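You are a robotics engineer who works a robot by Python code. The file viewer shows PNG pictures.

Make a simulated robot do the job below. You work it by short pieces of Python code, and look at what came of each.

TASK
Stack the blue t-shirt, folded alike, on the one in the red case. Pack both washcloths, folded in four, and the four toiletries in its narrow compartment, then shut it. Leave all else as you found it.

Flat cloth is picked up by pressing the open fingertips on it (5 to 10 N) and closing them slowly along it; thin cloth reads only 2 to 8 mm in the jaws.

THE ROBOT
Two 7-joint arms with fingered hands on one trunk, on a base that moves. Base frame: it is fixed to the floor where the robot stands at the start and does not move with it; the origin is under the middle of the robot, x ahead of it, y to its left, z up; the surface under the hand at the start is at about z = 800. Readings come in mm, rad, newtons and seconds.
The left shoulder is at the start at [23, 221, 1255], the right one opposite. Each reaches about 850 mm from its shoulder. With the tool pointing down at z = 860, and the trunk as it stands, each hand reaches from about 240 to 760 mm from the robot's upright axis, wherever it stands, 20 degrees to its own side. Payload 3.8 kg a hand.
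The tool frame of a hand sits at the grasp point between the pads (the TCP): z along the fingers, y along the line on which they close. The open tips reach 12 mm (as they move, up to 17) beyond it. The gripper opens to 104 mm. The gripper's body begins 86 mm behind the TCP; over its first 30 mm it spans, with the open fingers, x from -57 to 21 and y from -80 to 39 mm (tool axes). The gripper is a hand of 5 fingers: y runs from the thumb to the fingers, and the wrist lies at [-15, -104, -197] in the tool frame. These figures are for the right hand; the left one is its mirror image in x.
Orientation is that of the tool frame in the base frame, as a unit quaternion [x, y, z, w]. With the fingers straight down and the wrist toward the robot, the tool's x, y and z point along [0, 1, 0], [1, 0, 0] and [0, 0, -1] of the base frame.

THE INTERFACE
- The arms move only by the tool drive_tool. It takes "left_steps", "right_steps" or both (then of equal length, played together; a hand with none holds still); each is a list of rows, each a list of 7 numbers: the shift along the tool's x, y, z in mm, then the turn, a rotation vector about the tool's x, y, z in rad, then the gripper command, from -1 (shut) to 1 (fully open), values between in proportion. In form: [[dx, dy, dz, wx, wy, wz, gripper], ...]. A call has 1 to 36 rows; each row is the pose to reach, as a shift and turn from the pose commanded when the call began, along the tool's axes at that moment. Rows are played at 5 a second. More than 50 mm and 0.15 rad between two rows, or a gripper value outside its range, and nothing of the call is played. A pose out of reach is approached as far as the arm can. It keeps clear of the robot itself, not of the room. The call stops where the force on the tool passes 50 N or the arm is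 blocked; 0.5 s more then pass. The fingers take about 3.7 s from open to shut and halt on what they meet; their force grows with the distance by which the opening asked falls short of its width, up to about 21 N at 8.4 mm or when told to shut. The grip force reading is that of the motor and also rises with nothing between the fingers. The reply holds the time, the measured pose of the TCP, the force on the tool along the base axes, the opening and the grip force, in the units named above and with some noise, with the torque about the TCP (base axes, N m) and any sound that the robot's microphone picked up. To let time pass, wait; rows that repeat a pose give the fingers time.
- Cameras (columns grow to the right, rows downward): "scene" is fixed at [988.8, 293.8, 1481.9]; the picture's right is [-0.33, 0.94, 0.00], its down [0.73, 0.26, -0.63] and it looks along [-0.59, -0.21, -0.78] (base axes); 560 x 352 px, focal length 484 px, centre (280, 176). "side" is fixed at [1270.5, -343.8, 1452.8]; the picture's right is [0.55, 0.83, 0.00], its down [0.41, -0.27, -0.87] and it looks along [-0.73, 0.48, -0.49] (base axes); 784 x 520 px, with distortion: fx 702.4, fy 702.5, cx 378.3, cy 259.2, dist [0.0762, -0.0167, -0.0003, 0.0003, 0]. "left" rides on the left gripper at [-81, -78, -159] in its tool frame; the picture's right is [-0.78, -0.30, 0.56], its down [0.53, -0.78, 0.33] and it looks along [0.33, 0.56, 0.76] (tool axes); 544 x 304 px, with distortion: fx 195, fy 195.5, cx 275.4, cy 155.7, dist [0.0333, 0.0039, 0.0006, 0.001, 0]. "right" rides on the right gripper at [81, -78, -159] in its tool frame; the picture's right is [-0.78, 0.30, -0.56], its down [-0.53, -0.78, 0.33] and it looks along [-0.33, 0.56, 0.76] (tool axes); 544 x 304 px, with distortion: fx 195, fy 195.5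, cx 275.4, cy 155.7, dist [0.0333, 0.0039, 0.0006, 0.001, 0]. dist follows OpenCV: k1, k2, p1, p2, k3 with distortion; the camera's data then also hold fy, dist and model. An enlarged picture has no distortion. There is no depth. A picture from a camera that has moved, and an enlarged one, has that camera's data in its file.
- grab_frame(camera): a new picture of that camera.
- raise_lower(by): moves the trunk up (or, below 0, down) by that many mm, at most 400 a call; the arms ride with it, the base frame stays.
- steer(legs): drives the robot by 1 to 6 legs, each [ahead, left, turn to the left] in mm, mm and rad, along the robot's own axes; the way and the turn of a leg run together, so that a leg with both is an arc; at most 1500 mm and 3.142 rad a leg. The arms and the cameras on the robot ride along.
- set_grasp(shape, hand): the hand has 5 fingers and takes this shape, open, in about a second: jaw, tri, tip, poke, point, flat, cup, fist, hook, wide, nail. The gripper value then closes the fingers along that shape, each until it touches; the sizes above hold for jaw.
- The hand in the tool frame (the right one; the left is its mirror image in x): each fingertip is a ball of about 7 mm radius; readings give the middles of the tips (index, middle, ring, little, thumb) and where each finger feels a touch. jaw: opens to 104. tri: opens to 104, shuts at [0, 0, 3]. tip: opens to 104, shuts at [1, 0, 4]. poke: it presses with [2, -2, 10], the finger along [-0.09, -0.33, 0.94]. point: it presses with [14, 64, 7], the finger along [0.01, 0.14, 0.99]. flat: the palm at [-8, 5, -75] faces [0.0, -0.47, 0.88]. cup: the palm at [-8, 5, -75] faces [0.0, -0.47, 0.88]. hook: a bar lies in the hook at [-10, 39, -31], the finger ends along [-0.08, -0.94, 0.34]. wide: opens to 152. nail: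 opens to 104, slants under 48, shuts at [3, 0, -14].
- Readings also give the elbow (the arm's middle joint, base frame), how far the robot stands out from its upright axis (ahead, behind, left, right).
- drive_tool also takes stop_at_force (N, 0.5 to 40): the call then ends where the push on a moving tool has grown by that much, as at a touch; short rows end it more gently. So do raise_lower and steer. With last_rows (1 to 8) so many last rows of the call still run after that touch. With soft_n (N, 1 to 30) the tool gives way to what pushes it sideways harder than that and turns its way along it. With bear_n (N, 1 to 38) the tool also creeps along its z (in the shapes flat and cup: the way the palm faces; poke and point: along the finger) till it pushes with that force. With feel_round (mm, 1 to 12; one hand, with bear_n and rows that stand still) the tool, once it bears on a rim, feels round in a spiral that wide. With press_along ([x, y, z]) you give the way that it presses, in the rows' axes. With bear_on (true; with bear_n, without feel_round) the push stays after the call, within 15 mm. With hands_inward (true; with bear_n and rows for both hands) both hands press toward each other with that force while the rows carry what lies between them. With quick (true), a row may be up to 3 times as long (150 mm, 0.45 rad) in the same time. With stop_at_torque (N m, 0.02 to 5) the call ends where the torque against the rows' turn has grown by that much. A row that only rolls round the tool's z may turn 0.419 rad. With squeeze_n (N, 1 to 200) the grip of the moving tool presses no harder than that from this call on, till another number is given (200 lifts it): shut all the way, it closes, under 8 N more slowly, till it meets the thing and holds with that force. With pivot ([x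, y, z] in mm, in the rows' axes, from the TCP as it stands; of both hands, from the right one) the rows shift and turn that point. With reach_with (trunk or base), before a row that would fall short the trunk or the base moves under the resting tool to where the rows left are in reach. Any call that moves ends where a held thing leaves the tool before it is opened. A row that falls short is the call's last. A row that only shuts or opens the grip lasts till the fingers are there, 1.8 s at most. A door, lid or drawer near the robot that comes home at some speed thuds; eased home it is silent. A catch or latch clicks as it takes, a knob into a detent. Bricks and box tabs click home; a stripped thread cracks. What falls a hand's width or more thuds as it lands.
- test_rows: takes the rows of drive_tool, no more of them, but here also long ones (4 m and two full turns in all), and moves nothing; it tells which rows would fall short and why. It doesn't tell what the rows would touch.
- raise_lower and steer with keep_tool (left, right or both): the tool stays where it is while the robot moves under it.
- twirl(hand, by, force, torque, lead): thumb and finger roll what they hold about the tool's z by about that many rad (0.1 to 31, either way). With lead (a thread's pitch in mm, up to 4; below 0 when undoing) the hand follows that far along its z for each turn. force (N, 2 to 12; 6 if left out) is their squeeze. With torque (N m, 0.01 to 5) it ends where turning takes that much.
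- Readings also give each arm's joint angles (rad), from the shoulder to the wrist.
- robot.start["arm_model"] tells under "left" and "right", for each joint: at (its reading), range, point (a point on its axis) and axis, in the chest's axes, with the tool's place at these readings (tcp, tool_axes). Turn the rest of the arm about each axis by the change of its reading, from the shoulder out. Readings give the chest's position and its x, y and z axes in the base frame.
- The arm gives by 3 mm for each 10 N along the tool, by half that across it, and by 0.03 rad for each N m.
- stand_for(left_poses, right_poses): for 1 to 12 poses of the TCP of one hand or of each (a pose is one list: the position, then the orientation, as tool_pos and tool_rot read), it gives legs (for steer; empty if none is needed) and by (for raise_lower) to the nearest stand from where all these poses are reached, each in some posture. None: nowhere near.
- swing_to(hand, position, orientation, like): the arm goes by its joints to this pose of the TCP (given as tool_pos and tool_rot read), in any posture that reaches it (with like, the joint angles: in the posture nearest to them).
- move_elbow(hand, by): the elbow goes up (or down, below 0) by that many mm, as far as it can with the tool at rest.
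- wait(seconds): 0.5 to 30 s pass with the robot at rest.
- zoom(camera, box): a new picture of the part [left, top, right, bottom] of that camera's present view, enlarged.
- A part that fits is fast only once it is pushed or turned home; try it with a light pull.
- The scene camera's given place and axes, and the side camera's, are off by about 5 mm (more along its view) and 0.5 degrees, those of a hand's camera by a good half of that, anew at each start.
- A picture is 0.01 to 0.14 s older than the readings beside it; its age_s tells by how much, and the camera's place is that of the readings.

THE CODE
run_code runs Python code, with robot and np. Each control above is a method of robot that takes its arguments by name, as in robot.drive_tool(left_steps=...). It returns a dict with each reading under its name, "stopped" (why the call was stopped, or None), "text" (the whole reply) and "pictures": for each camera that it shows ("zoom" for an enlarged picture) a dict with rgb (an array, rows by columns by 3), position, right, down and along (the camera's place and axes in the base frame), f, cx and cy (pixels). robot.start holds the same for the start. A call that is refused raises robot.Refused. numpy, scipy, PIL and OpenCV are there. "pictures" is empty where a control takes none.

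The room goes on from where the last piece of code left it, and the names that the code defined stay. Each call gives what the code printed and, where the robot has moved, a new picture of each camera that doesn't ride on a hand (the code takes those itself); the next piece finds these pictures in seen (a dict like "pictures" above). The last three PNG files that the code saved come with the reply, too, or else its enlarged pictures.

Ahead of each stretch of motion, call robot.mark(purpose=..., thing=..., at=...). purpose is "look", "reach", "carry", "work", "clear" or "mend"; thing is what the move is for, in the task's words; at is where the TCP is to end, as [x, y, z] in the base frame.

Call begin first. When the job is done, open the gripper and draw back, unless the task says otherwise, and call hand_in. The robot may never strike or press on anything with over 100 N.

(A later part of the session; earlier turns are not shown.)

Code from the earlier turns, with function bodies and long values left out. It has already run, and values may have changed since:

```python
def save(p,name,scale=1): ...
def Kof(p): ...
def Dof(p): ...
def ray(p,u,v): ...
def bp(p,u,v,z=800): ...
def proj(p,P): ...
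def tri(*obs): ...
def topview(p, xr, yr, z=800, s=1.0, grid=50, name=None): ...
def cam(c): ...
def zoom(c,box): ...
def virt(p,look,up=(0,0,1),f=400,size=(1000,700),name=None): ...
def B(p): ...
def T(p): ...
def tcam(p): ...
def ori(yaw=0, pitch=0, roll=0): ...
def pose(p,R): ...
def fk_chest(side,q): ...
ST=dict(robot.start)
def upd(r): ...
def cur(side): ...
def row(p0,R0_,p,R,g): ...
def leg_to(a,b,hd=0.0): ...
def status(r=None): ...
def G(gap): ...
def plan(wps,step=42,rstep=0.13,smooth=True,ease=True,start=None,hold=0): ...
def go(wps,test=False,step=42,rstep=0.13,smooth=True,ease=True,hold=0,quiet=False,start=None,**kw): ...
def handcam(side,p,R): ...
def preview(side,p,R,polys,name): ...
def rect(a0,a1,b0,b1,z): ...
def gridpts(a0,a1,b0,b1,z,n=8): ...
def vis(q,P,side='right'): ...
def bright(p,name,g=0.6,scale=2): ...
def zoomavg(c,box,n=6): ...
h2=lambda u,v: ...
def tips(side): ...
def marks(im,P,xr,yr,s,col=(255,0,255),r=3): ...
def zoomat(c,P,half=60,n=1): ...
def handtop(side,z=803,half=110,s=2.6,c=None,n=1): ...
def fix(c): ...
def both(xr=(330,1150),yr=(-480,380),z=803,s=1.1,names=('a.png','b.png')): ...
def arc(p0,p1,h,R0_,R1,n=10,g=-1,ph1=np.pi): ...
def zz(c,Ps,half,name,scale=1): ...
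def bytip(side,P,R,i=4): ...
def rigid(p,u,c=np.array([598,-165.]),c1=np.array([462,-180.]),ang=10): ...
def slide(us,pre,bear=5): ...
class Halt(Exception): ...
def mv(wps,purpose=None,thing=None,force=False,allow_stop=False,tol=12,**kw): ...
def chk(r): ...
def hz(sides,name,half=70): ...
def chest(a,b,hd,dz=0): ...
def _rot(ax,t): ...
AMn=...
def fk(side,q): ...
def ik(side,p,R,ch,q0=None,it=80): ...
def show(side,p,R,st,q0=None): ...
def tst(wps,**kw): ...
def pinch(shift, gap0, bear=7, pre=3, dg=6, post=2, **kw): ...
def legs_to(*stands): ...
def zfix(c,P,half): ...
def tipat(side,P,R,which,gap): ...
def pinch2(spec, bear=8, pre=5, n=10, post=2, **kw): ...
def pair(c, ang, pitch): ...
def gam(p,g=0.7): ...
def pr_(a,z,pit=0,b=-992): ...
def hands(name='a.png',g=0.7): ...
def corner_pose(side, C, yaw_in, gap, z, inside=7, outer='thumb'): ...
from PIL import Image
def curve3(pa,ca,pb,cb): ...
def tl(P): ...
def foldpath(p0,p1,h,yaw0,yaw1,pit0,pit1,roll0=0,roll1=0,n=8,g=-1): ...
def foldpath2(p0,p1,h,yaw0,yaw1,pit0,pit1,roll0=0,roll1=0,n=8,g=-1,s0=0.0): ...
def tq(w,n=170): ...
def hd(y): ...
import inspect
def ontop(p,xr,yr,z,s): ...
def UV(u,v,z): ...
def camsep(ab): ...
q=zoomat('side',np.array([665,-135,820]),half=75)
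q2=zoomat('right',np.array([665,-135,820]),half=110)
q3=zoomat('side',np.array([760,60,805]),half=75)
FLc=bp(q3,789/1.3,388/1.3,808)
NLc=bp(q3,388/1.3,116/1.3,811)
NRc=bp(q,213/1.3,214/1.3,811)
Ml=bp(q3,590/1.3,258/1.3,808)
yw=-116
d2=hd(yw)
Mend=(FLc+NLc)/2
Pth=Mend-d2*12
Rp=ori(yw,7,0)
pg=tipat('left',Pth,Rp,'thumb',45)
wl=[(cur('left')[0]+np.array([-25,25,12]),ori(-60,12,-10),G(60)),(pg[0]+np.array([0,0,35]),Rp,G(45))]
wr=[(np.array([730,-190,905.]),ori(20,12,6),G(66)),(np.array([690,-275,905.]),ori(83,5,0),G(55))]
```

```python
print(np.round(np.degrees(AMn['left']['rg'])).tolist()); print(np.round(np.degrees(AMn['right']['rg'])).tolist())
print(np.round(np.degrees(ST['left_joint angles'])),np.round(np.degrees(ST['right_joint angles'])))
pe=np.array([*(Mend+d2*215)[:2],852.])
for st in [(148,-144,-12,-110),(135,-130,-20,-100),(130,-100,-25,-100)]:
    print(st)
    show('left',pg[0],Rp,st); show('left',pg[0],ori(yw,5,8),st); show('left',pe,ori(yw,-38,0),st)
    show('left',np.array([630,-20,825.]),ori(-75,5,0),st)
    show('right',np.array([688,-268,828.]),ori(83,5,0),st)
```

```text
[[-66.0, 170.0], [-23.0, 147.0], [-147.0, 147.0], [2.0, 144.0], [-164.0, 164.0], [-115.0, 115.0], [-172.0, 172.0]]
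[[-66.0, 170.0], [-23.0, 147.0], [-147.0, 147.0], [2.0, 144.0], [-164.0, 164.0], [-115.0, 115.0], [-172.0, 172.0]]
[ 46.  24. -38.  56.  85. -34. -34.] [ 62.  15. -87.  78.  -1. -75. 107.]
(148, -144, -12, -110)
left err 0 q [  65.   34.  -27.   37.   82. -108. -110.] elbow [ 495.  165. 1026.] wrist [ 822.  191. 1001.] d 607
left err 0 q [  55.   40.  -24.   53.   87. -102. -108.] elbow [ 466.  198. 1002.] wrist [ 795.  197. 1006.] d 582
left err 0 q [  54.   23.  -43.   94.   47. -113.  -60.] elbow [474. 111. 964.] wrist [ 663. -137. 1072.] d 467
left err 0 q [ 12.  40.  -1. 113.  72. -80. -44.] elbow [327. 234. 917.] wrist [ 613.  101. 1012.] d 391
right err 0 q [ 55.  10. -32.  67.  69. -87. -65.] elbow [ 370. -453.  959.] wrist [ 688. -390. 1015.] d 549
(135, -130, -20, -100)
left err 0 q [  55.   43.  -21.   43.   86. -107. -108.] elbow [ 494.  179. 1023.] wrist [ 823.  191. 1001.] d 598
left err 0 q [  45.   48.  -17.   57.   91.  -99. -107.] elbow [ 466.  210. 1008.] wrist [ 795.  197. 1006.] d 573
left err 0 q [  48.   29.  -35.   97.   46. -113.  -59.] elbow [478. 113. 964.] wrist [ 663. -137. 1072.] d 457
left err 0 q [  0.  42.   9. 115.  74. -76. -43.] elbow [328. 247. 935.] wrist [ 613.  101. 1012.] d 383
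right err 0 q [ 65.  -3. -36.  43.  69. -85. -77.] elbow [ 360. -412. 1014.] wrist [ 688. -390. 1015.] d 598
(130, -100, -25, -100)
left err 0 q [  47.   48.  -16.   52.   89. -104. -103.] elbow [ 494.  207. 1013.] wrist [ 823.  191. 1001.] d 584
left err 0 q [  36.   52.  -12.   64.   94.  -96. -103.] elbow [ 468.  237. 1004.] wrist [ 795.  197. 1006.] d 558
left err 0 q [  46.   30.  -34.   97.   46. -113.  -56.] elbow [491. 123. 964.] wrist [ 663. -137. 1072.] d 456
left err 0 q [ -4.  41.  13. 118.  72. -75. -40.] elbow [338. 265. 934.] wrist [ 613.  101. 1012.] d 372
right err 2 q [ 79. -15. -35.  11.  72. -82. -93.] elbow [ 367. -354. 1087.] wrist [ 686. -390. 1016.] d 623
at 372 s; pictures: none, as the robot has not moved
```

```python
robot.mark(purpose='reach',thing='pink washcloth',at=[float(x) for x in B(pg[0])])
r=upd(robot.steer(legs=legs_to((138,-144,-14)),keep_tool='left')); status()
if not r['stopped']:
    r=upd(robot.raise_lower(by=-100,keep_tool='both')); status()
Rp=ori(yw,6,5); pg=tipat('left',Pth,Rp,'thumb',45)
wl=[(cur('left')[0]+np.array([-25,25,12]),ori(-60,12,-8),G(60)),(pg[0]+np.array([0,0,30]),Rp,G(45))]
wr=[(np.array([715,-290,905.]),ori(20,12,6),G(66)),(np.array([688,-285,895.]),ori(83,5,0),G(55))]
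print(tq({'left':wl,'right':wr},900))
```

```text
t 374.9 stopped: None | stand [ 139.2 -140.6] hd -0.241 chest [ 125.2 -139.4 1245.5] pitch 0.053 out [680.0, 370.0, 490.0, 360.0]
  left [817.5  14.4 881.3] z [ 24. -42. -88.] y [ 85. -35.  39.] F [ 1.6  0.4 -0.9] gap 76.8 grip 0.0 elbow [ 376.9  235.4 1067. ]
  right [ 730.4 -297.   887.6] z [ 43.  -7. -90.] y [ 72. -57.  39.] F [-0.4 -0.1 -0.5] gap 75.4 grip 0.0 elbow [ 341.3 -469.7 1095.9]
t 377.1 stopped: None | stand [ 139.1 -140.6] hd -0.241 chest [ 152.  -145.9 1144.7] pitch 0.150 out [680.0, 370.0, 540.0, 360.0]
  left [817.3  14.7 882.3] z [ 24. -42. -88.] y [ 85. -35.  39.] F [ 1.7 -0.1 -1.1] gap 76.8 grip 0.1 elbow [ 387.2  279.1 1008. ]
  right [ 730.  -296.9  888.1] z [ 43.  -7. -90.] y [ 73. -57.  39.] F [-0.3 -0.3 -0.2] gap 75.4 grip 0.1 elbow [ 369.3 -503.9 1017. ]
18 rows; every row is in reach
at 377 s; pictures: scene, side
```

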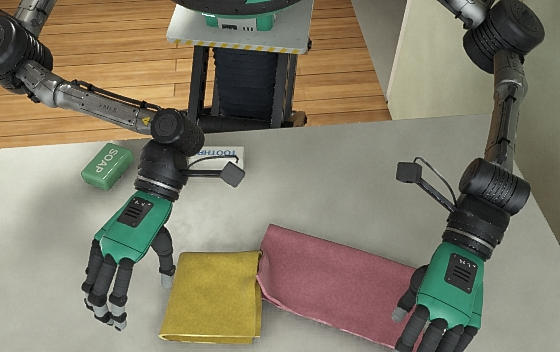

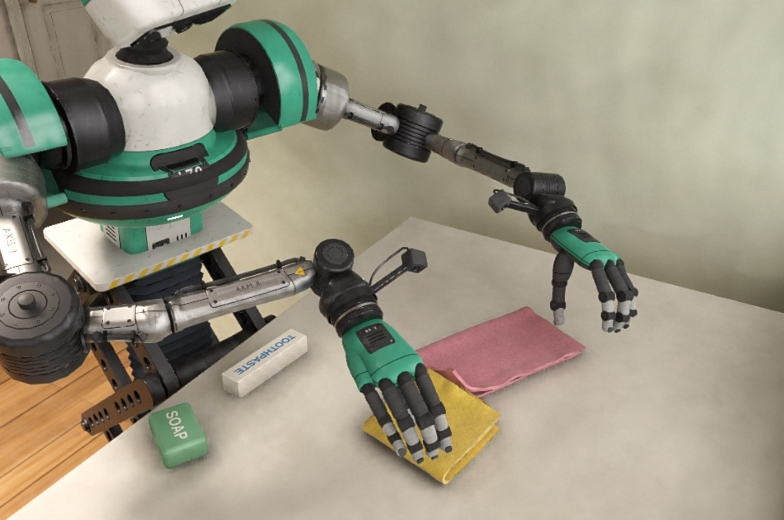

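```python
wr=[(np.array([715,-295,895.]),ori(20,12,6),G(66)),(np.array([686,-290,880.]),ori(83,5,0),G(55))]
mv({'left':wl,'right':wr},'reach','pink washcloth')
print(tips('left'))
Image.fromarray(np.array(handtop('left',z=807,half=110,s=3,c=Mend+d2*25))).save('a.png')
both((520,860),(-340,180),807,2,names=('b.png','c.png'))
```

```text
t 381.2 stopped: None | stand [ 139.1 -140.6] hd -0.241 chest [ 153. -146. 1143.] pitch 0.152 out [650.0, 370.0, 540.0, 390.0]
  left [753.2  82.  847.3] z [  3. -13. -99.] y [-43. -90.  11.] F [-0.6  0.1  0.5] gap 45.8 grip 0.0 elbow [ 476.1  202.5 1029.9]
  right [ 686.3 -289.5  879.7] z [   1.   10. -100.] y [12. 99. 10.] F [ 0.5 -1.1  0.2] gap 54.7 grip 0.1 elbow [ 376.8 -526.2 1066.9]
  >> ["left joints allow a turn about the tool's z of: [1.222, -4.538]", "right joints allow a turn about the tool's z of: [3.665, -0.698]", 'stops so far: 1, the hardest at 54 N']
[[735.6  58.5 845.5]
 [750.4  50.  847.2]
 [764.2  42.7 853.1]
 [776.8  37.2 866.7]
 [766.3 108.5 841.1]]
at 381 s; pictures: scene, side, a.png, b.png, c.png
```

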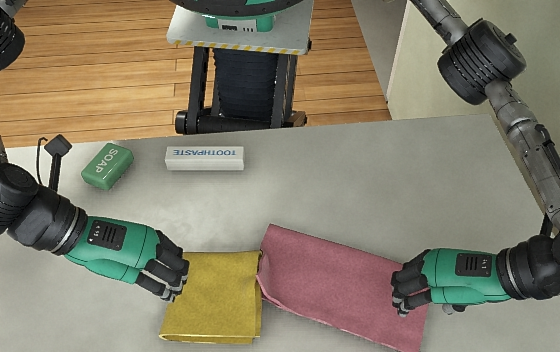

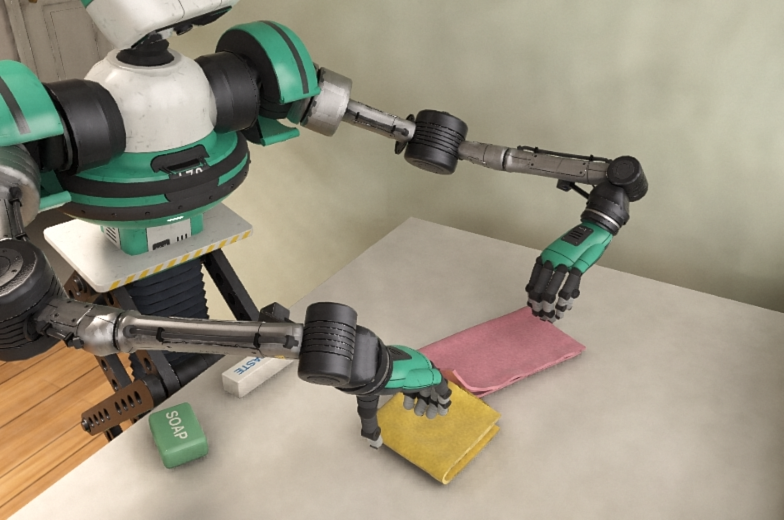

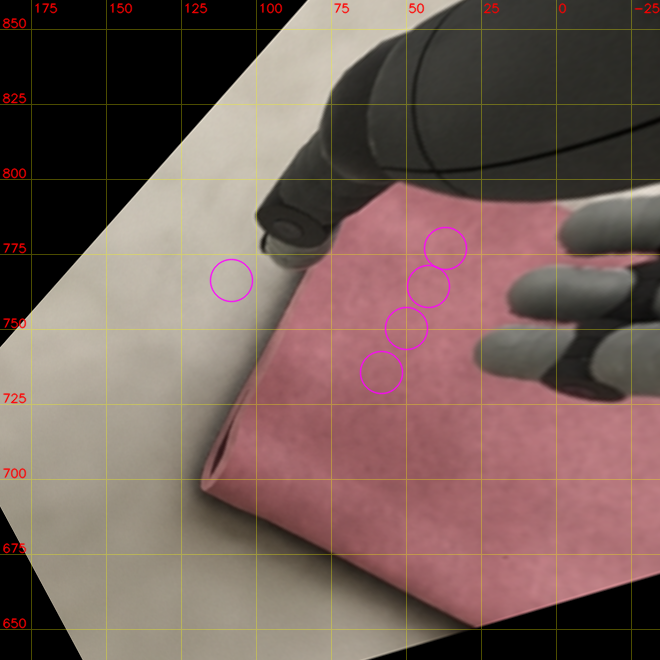

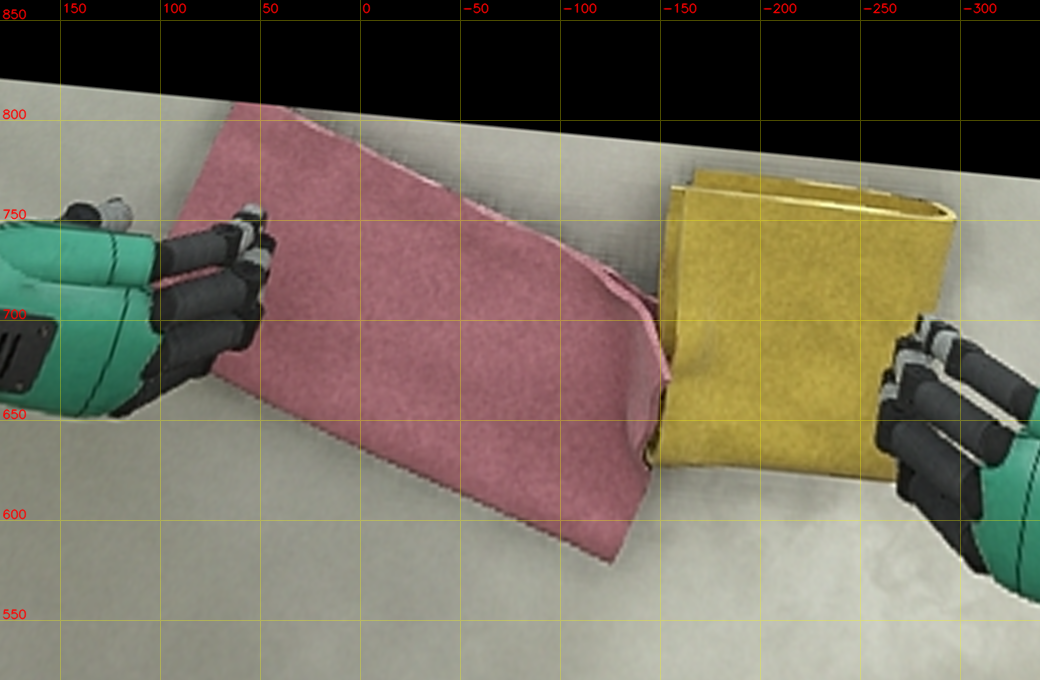

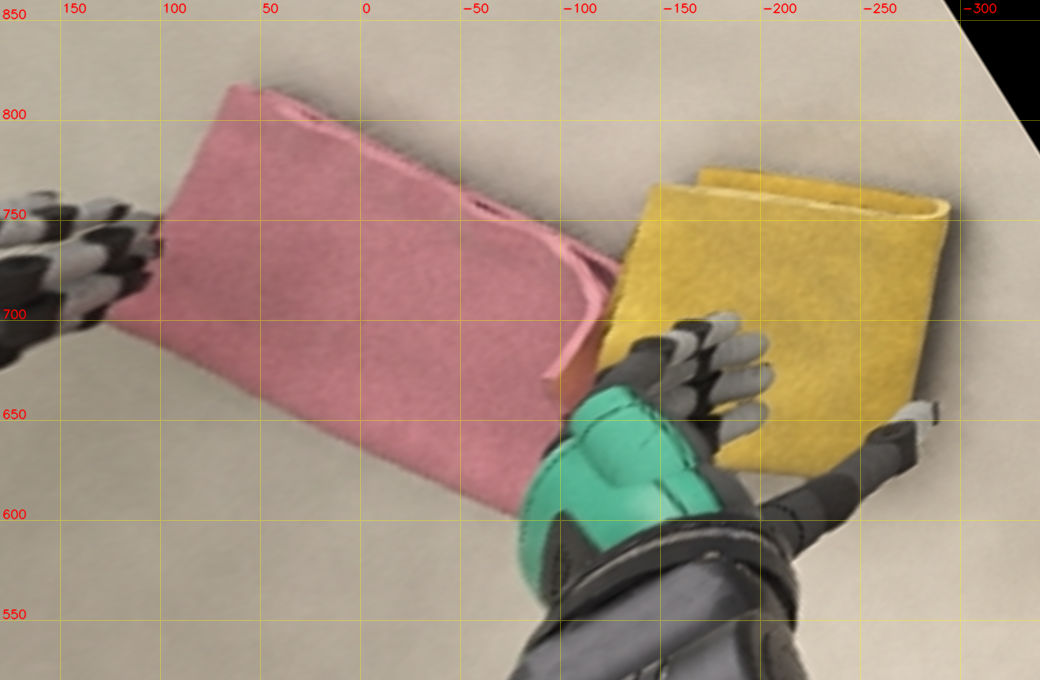

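```python
p0=pg[0]+d2*9; p0[2]=817
mv({'left':[(p0,Rp,G(45))]},'reach','pink washcloth',step=16)
pinch2({'left':(44,14,3)},bear=8,pre=4,n=7,post=3)
print(tips('left'))
hz(['left'],'a.png',half=90)
zz('side',[cur('left')[0]],70,'b.png',1.2)
```

```text
t 382.0 stopped: None | stand [ 139.1 -140.6] hd -0.241 chest [ 153.  -146.1 1143. ] pitch 0.152 out [650.0, 370.0, 530.0, 390.0]
  left [748.8  74.9 816.9] z [  4. -14. -99.] y [-44. -89.  10.] F [-0.6 -0.2  0.5] gap 45.8 grip 0.1 elbow [ 471.4  199.5 1018. ]
  right [ 686.3 -289.6  879.7] z [   1.   10. -100.] y [12. 99. 10.] F [ 0.3 -1.1  0.3] gap 54.7 grip 0.0 elbow [ 376.8 -526.2 1066.9]
  >> ["left joints allow a turn about the tool's z of: [1.222, -4.538]", 'stops so far: 1, the hardest at 54 N']
t 385.3 stopped: None | stand [ 139.1 -140.6] hd -0.241 chest [ 151.6 -146.6 1142.9] pitch 0.151 out [650.0, 370.0, 530.0, 390.0]
  left [743.5  60.8 812.7] z [  2. -18. -98.] y [-44. -88.  15.] F [0.1 0.3 9.4] gap 10.3 grip 20.5 elbow [ 471.5  194.9 1012. ]
  right [ 685.8 -289.8  880.1] z [   1.    9. -100.] y [13. 99. 10.] F [ 0.2 -1.1  0.3] gap 54.7 grip 0.0 elbow [ 376.8 -526.2 1066.9]
  >> ['left_mean force: [-0.65, 1.62, 8.72]', 'right_mean force: [0.61, -1.01, 0.13]']
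[[731.8  52.6 810.3]
 [748.4  46.3 812.5]
 [764.8  42.4 816.3]
 [776.5  36.8 829.7]
 [743.9  65.6 811.8]]
at 385 s; pictures: scene, side, a.png, b.png
```

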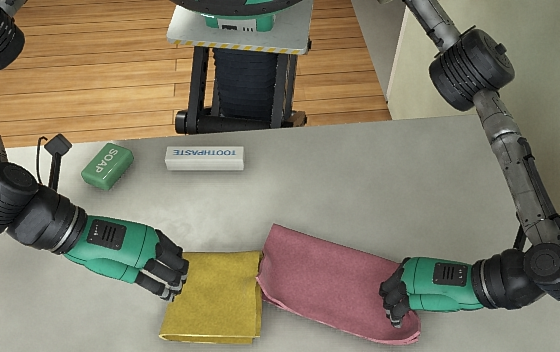

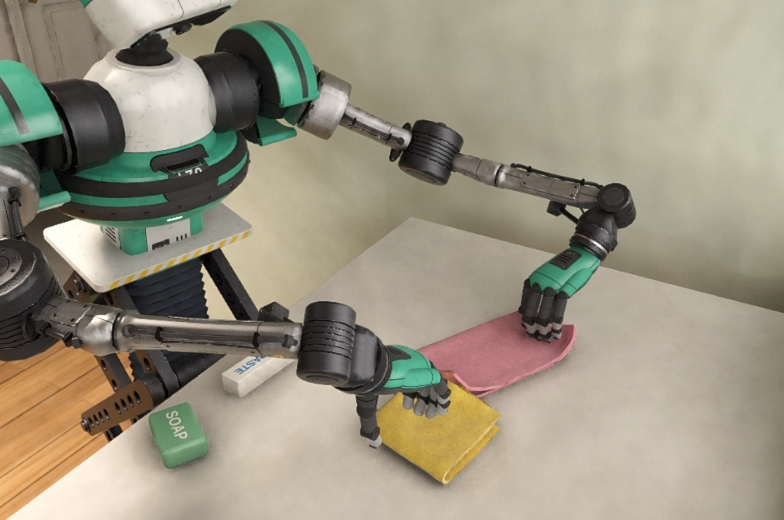

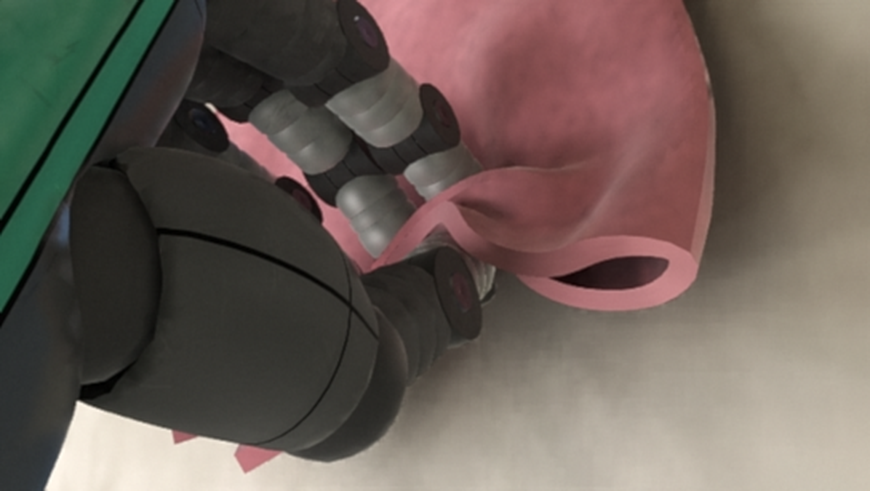

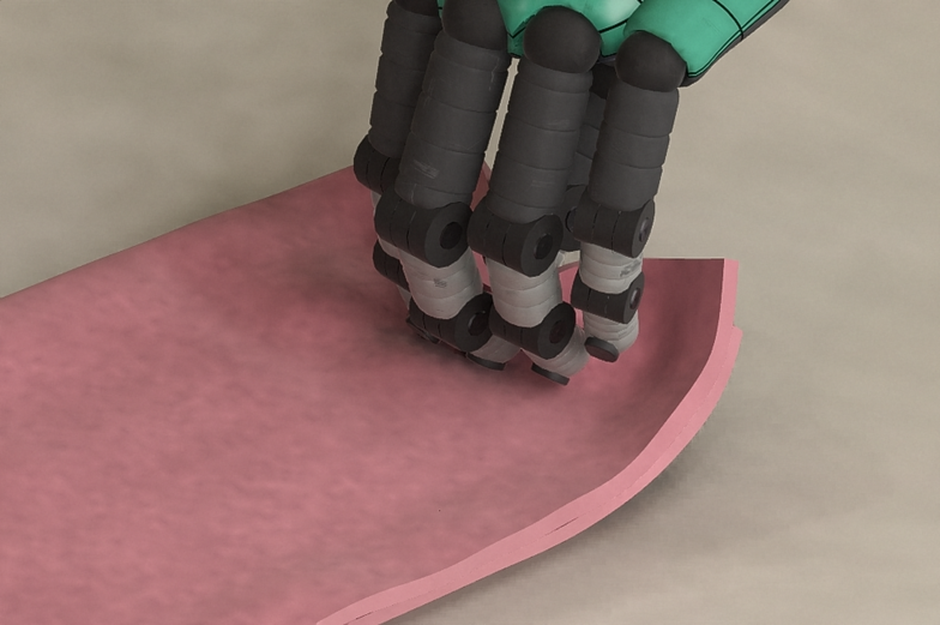

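```python
p0,_=cur('left')
# other end (middle) of the strip
Rend=np.array([NRc[0],NRc[1],0])+hd(-26)*65
print('right end mid',Rend,'dist',(Rend-p0)@d2,'side',(Rend-p0)@hd(-26))
p0f=p0.copy(); p0f[2]=818
p1f=p0+d2*((Rend-p0)@d2-36)+hd(-26)*((Rend-p0)@hd(-26)); p1f[2]=850
W=foldpath2(p0f,p1f,62,yw,yw,9,-36,5,0,n=10)
for x in W: print(np.round(x[0]))
print(tq({'left':W},400))
mv({'left':W[:4]},'work','pink washcloth',step=20)
hz(['left'],'a.png',half=110)
zz('side',[cur('left')[0]-np.array([0,0,25])],90,'b.png',1.2)
```

```text
right end mid [ 641.9 -147.8    0. ] dist 232.03402376514163 side 0.10154832774482372
[741.  56. 838.]
[735.  44. 857.]
[726.  24. 875.]
[714.  -0. 888.]
[701. -27. 896.]
[687. -55. 898.]
[675. -79. 894.]
[666. -99. 883.]
[ 660. -111.  868.]
[ 658. -115.  850.]
8 rows; every row is in reach
t 387.2 stopped: None | stand [ 139.1 -140.6] hd -0.241 chest [ 152.9 -146.1 1142.8] pitch 0.152 out [650.0, 370.0, 500.0, 390.0]
  left [713.5   0.5 883.3] z [ 11.  12. -99.] y [-43. -89. -15.] F [-0.7  1.   0.7] gap 4.2 grip 20.6 elbow [ 465.   212.2 1021.1]
  right [ 686.3 -289.3  879.7] z [   1.   10. -100.] y [12. 99. 10.] F [ 0.4 -0.8  0.4] gap 54.7 grip 0.1 elbow [ 376.8 -526.2 1066.9]
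  >> ["left joints allow a turn about the tool's z of: [1.92, -2.793]", 'stops so far: 1, the hardest at 54 N']
at 387 s; pictures: scene, side, a.png, b.png
```

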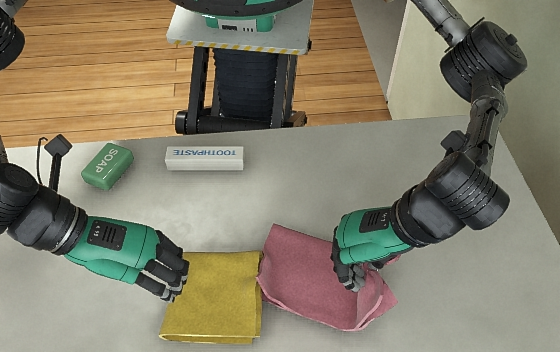

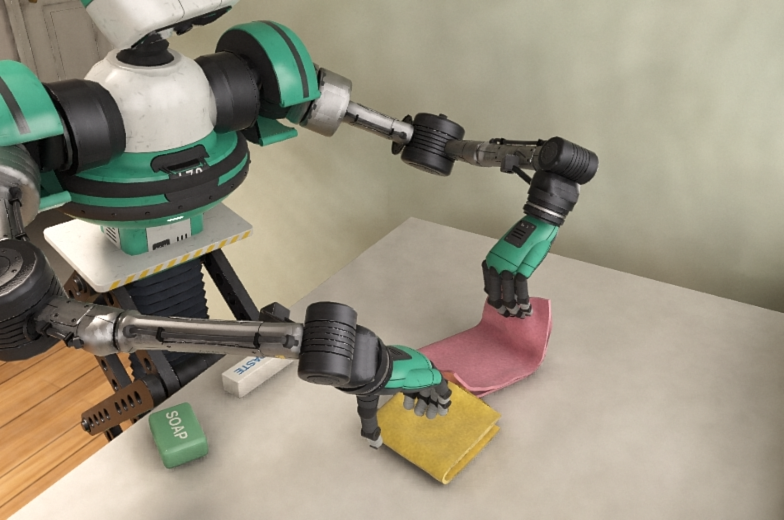

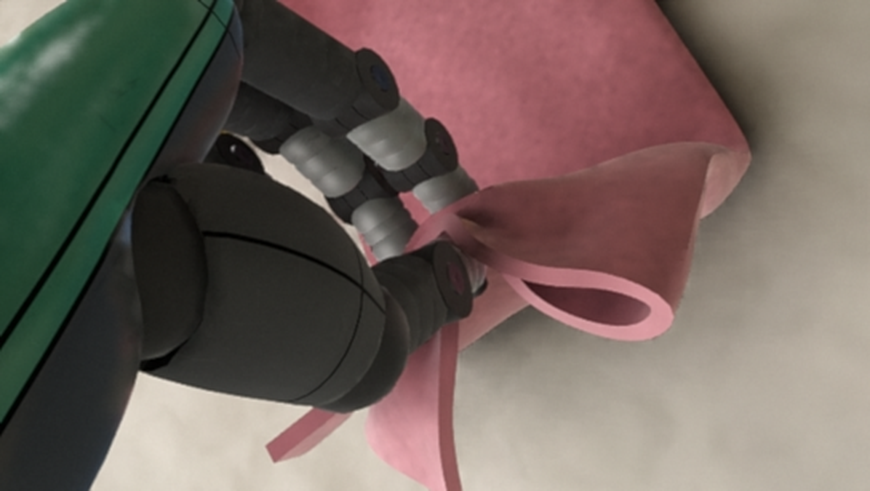

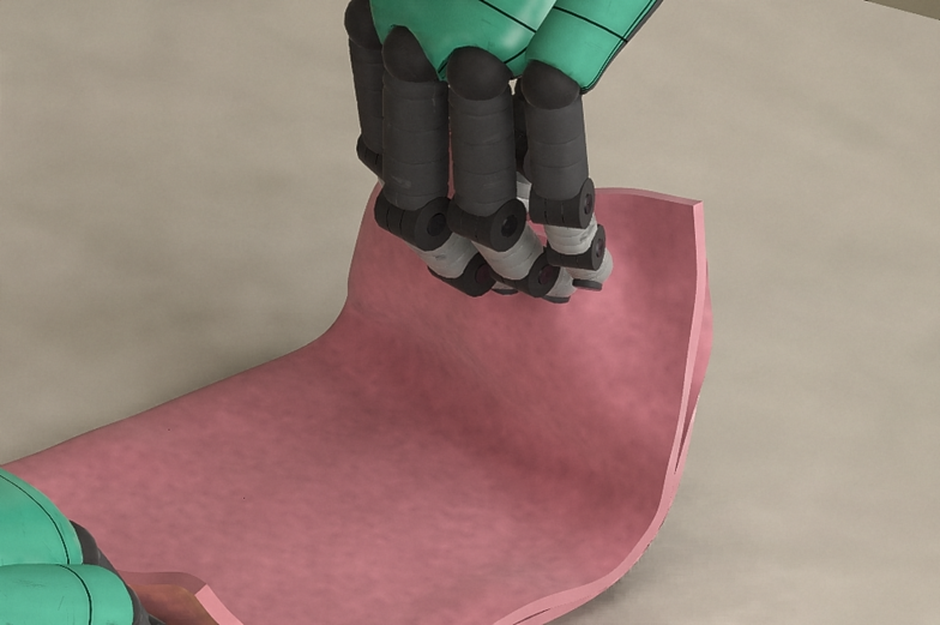

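```python
zz('scene',[cur('left')[0]-np.array([0,0,25])],55,'a.png',1.8)
hz(['left'],'b.png',half=45)
zz('right',[cur('left')[0]-np.array([0,0,25])],60,'c.png',1.8)
```

```text
at 387 s; pictures: a.png, b.png, c.png
```

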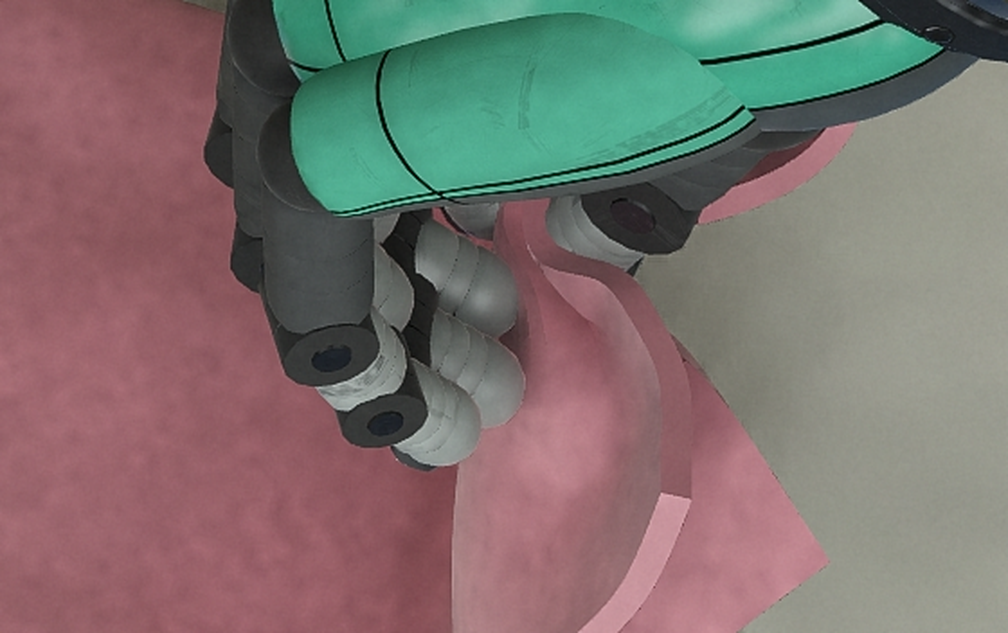

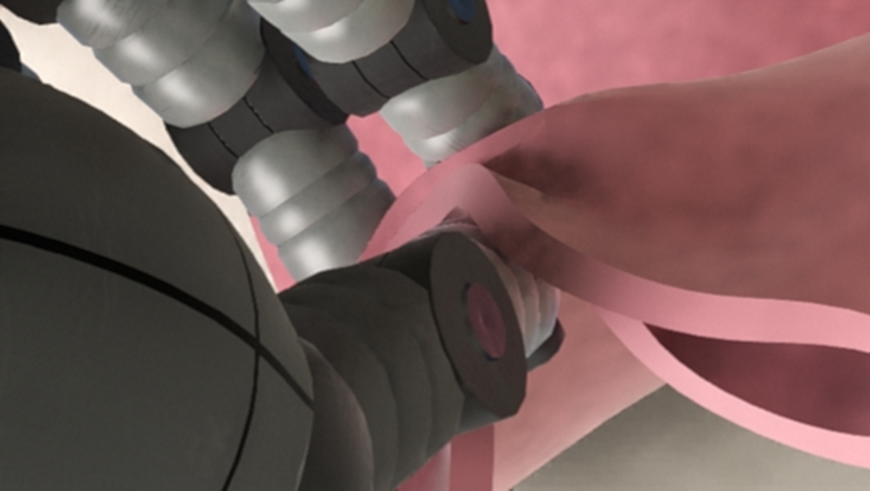

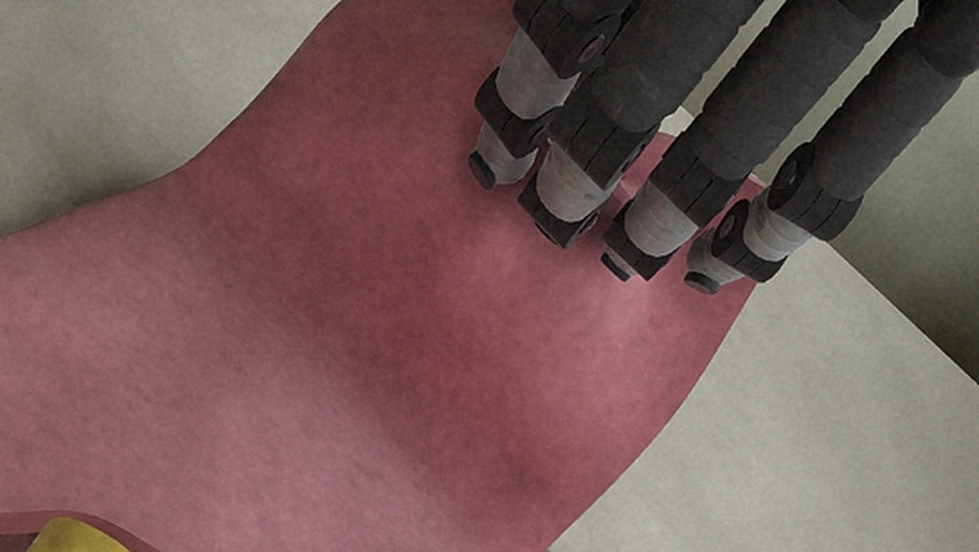

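```python
mv({'left':W[4:7]},'work','pink washcloth',step=20)
zz('scene',[np.array([710,-10,840])],100,'a.png',1.8)
hz(['left'],'b.png',half=130)
zz('side',[np.array([710,-10,840])],90,'c.png',1.2)
```

```text
t 389.0 stopped: None | stand [ 139.1 -140.6] hd -0.241 chest [ 152.9 -146.5 1143.1] pitch 0.152 out [650.0, 370.0, 470.0, 390.0]
  left [675.8 -79.8 893.8] z [ 19.  33. -92.] y [-41. -83. -38.] F [-0.3 -0.2  0.4] gap 1.9 grip 21.1 elbow [ 487.8  173.  1020.7]
  right [ 686.3 -289.6  879.5] z [   1.   10. -100.] y [12. 99. 10.] F [ 0.3 -0.9  0.1] gap 54.7 grip 0.1 elbow [ 376.7 -526.  1068. ]
  >> ["left joints allow a turn about the tool's z of: [2.269, -2.269]", 'stops so far: 1, the hardest at 54 N']
at 390 s; pictures: scene, side, a.png, b.png, c.png
```

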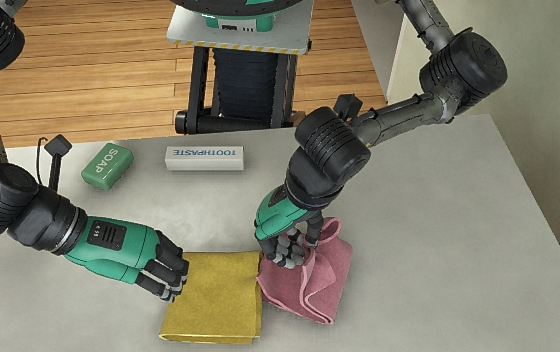

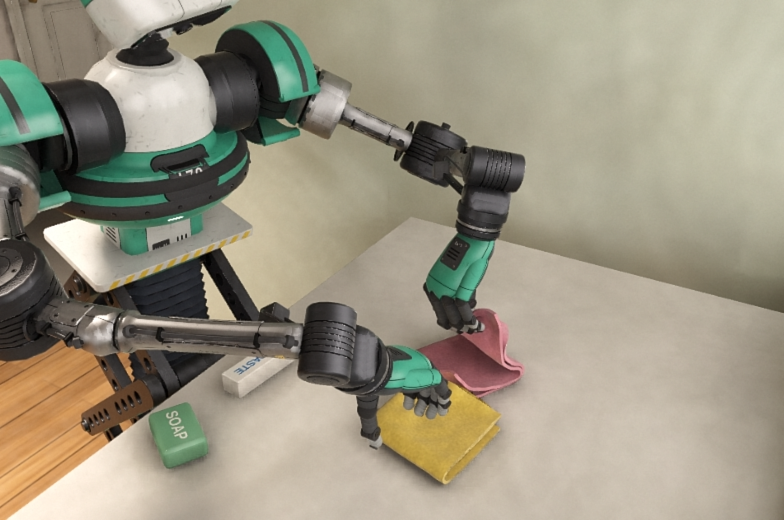

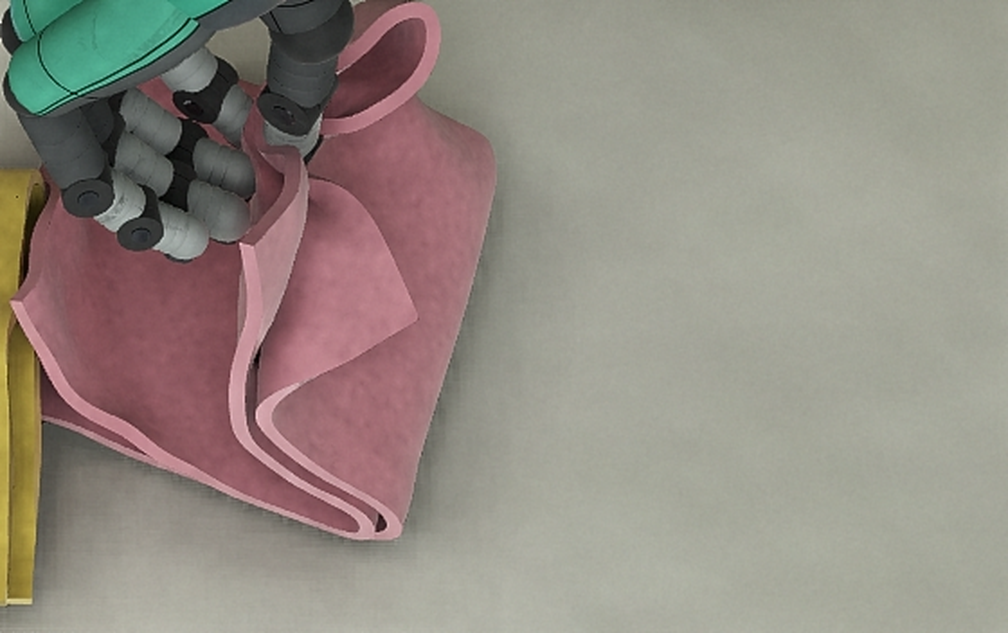

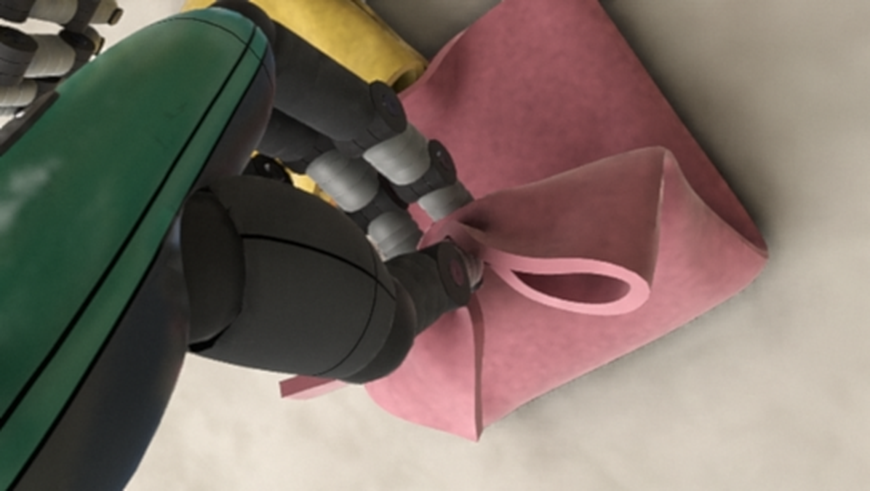

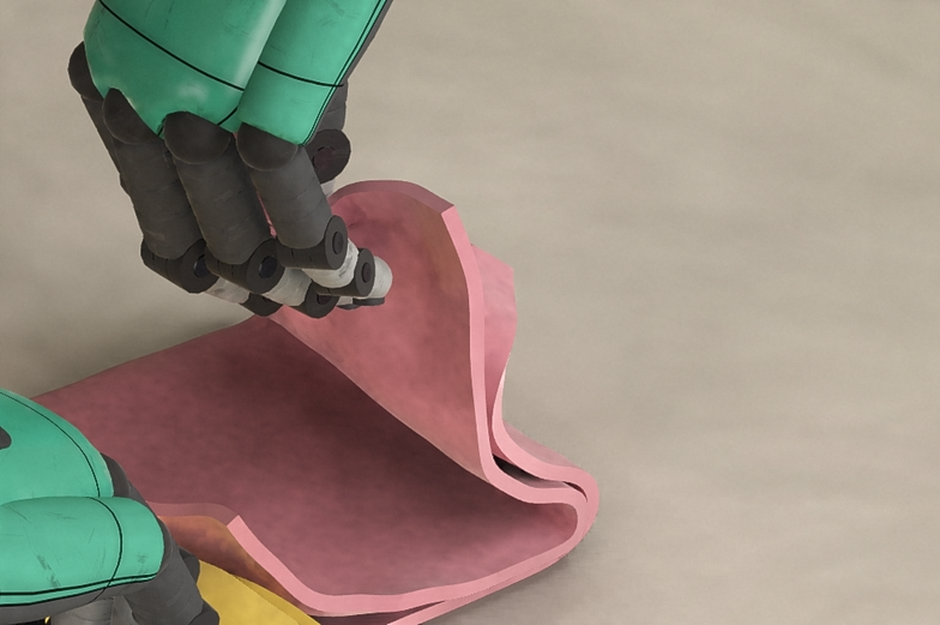

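```python
qs=zoomat('scene',np.array([710,-10,840]),half=100)
f1=bp(qs,401/1.8,530/1.8,811); f2=bp(qs,495/1.8,160/1.8,811); ear=bp(qs,418/1.8,320/1.8,865)
ps_=tcam(cam('scene')); nr=bp(ps_,273.5,224.5,811)
print(f1,f2,nr,'to end',(nr-f1)@d2,(nr-f2)@d2,'ear',ear, 'pinch from fold',(cur('left')[0]-f1)@d2)
print(tips('left'))
```

```text
[758.1 -46.5 811. ] [641.6   3.1 811. ] [ 583.8 -117.3  811. ] to end 140.08992865971317 133.56418898886142 ear [720.2 -40.1 865. ] pinch from fold 66.01984479512373
[[ 666.   -83.6  884.6]
 [ 683.2  -89.9  889. ]
 [ 699.2  -94.6  893.6]
 [ 710.8 -106.2  904.3]
 [ 675.7  -73.1  894.8]]
at 390 s; pictures: 1019_zoom.png
```

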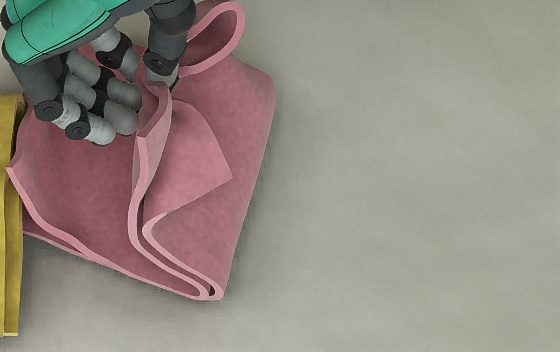

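```python
W2=[(x[0]+d2*k,x[1],x[2]) for x,k in zip(W[7:],(2,4,5))]
mv({'left':W2},'work','pink washcloth',step=18)
zz('scene',[np.array([690,-60,830])],100,'a.png',1.8)
hz(['left'],'b.png',half=130)
zz('side',[np.array([690,-60,830])],90,'c.png',1.2)
print(tips('left'))
```

```text
t 391.1 stopped: None | stand [ 139.1 -140.6] hd -0.241 chest [ 152.8 -146.2 1143.1] pitch 0.152 out [650.0, 370.0, 430.0, 390.0]
  left [ 655.2 -119.3  849.3] z [ 26.  53. -81.] y [-35. -72. -59.] F [-0.4 -0.1  0.9] gap 1.5 grip 20.2 elbow [ 497.9  127.7 1008. ]
  right [ 686.4 -289.6  879.7] z [   1.   10. -100.] y [12. 99. 10.] F [ 0.3 -0.9 -0.2] gap 54.7 grip 0.0 elbow [ 376.7 -526.  1068. ]
  >> ["left joints allow a turn about the tool's z of: [1.222, -2.967]", 'stops so far: 1, the hardest at 54 N']
[[ 647.  -121.   839.4]
 [ 663.7 -126.9  843.5]
 [ 678.8 -132.7  848. ]
 [ 689.8 -147.2  856.5]
 [ 654.9 -113.   851.7]]
at 391 s; pictures: scene, side, a.png, b.png, c.png
```

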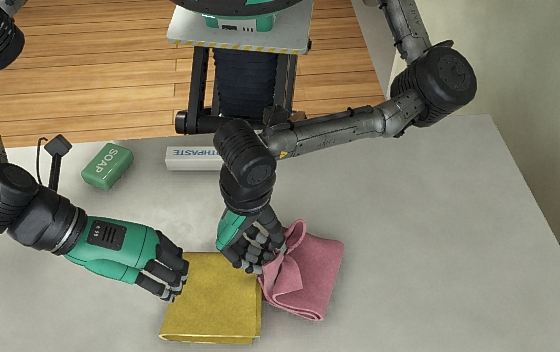

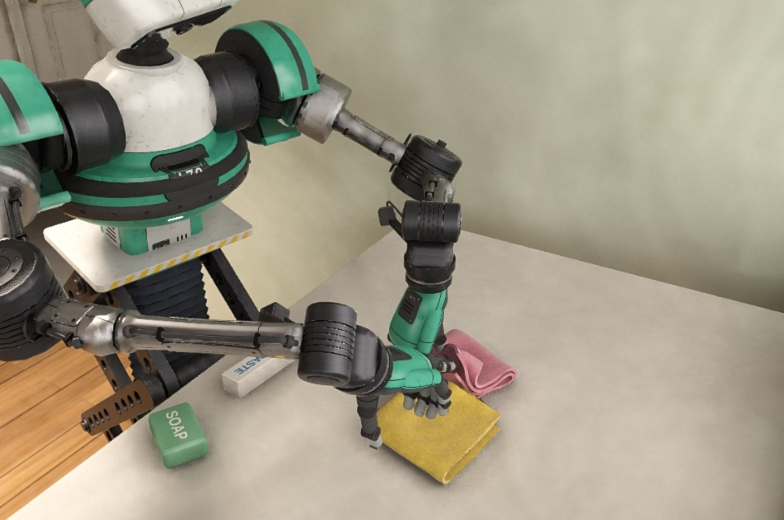

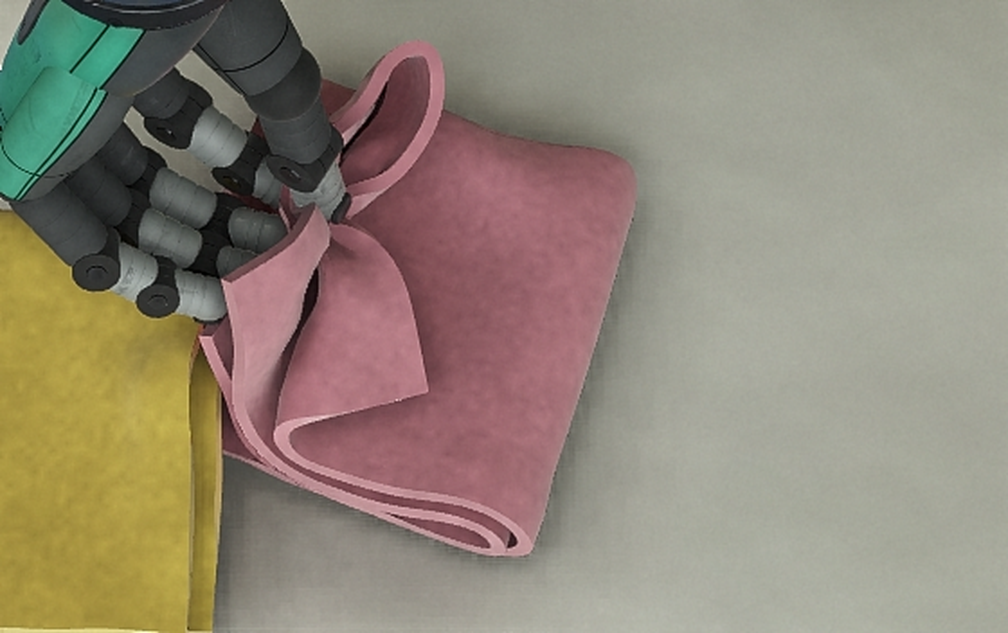

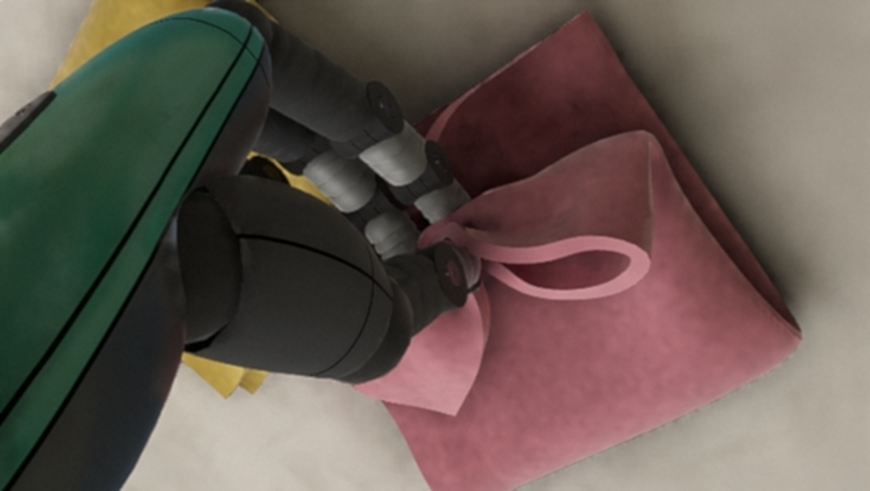

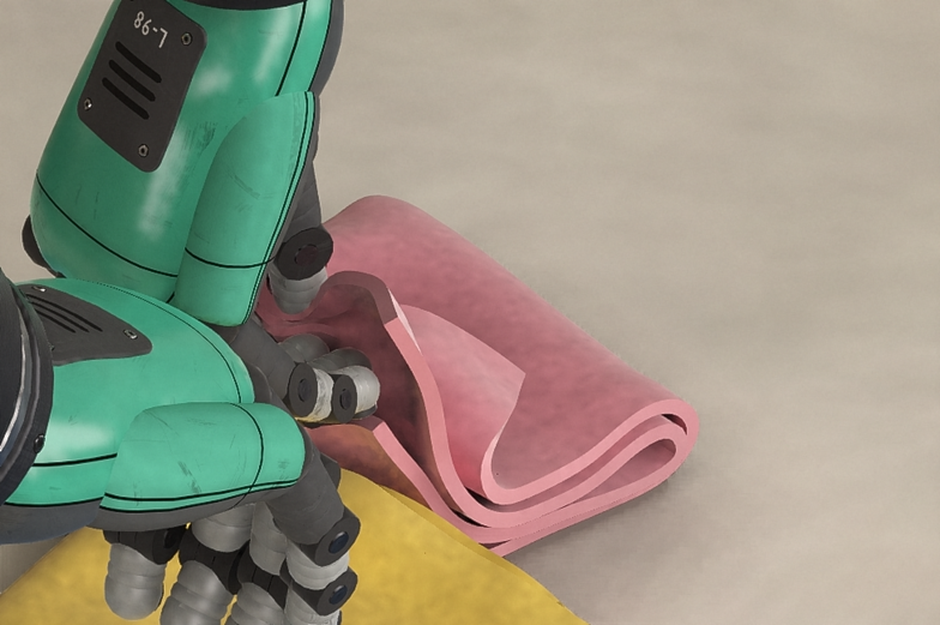

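```python
p,R=cur('left'); th=tips('left')[4]
robot.mark(purpose='clear',thing='pink washcloth',at=[float(x) for x in B(p+d2*45+np.array([0,0,30]))])
go({'left':[(p+d2*3,R,G(26))]},ease=False,quiet=True)
th=tips('left')[4]; print(tips('left'))
w=[tipat('left',np.r_[(th+d2*12)[:2],846],ori(yw,-18,0),'thumb',36),
   tipat('left',np.r_[(th+d2*35)[:2],848],ori(yw,0,0),'thumb',36),
   tipat('left',np.r_[(th+d2*52)[:2],854],ori(yw,5,0),'thumb',36),
   tipat('left',np.r_[(th+d2*52)[:2],888],ori(yw,5,0),'thumb',36)]
for x in w: print(np.round(x[0]))
mv({'left':w},'work','pink washcloth',step=16)
zz('scene',[np.array([690,-80,830])],100,'a.png',1.8)
hz(['left'],'b.png',half=150)
zz('side',[np.array([690,-80,830])],90,'c.png',1.2)
```

```text
[[ 643.5 -130.8  836.6]
 [ 658.7 -137.2  836.9]
 [ 673.9 -145.2  840. ]
 [ 683.1 -160.   848. ]
 [ 659.5 -108.1  856.4]]
[ 643. -141.  841.]
[ 633. -163.  851.]
[ 626. -177.  859.]
[ 626. -177.  893.]
t 394.2 stopped: None | stand [ 139.1 -140.6] hd -0.241 chest [ 152.7 -146.3 1143.1] pitch 0.152 out [650.0, 370.0, 440.0, 390.0]
  left [ 625.6 -177.3  893.2] z [  -4.   -8. -100.] y [-43. -90.   9.] F [-0.7  0.1  0.4] gap 35.7 grip 0.0 elbow [472.4 149.1 977.9]
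  right [ 686.4 -289.6  879.6] z [   1.   10. -100.] y [13. 99. 10.] F [ 0.3 -1.1  0.2] gap 54.7 grip 0.1 elbow [ 376.7 -526.  1068. ]
  >> ["left joints allow a turn about the tool's z of: [2.094, -2.269]", 'stops so far: 1, the hardest at 54 N']
at 395 s; pictures: scene, side, a.png, b.png, c.png
```

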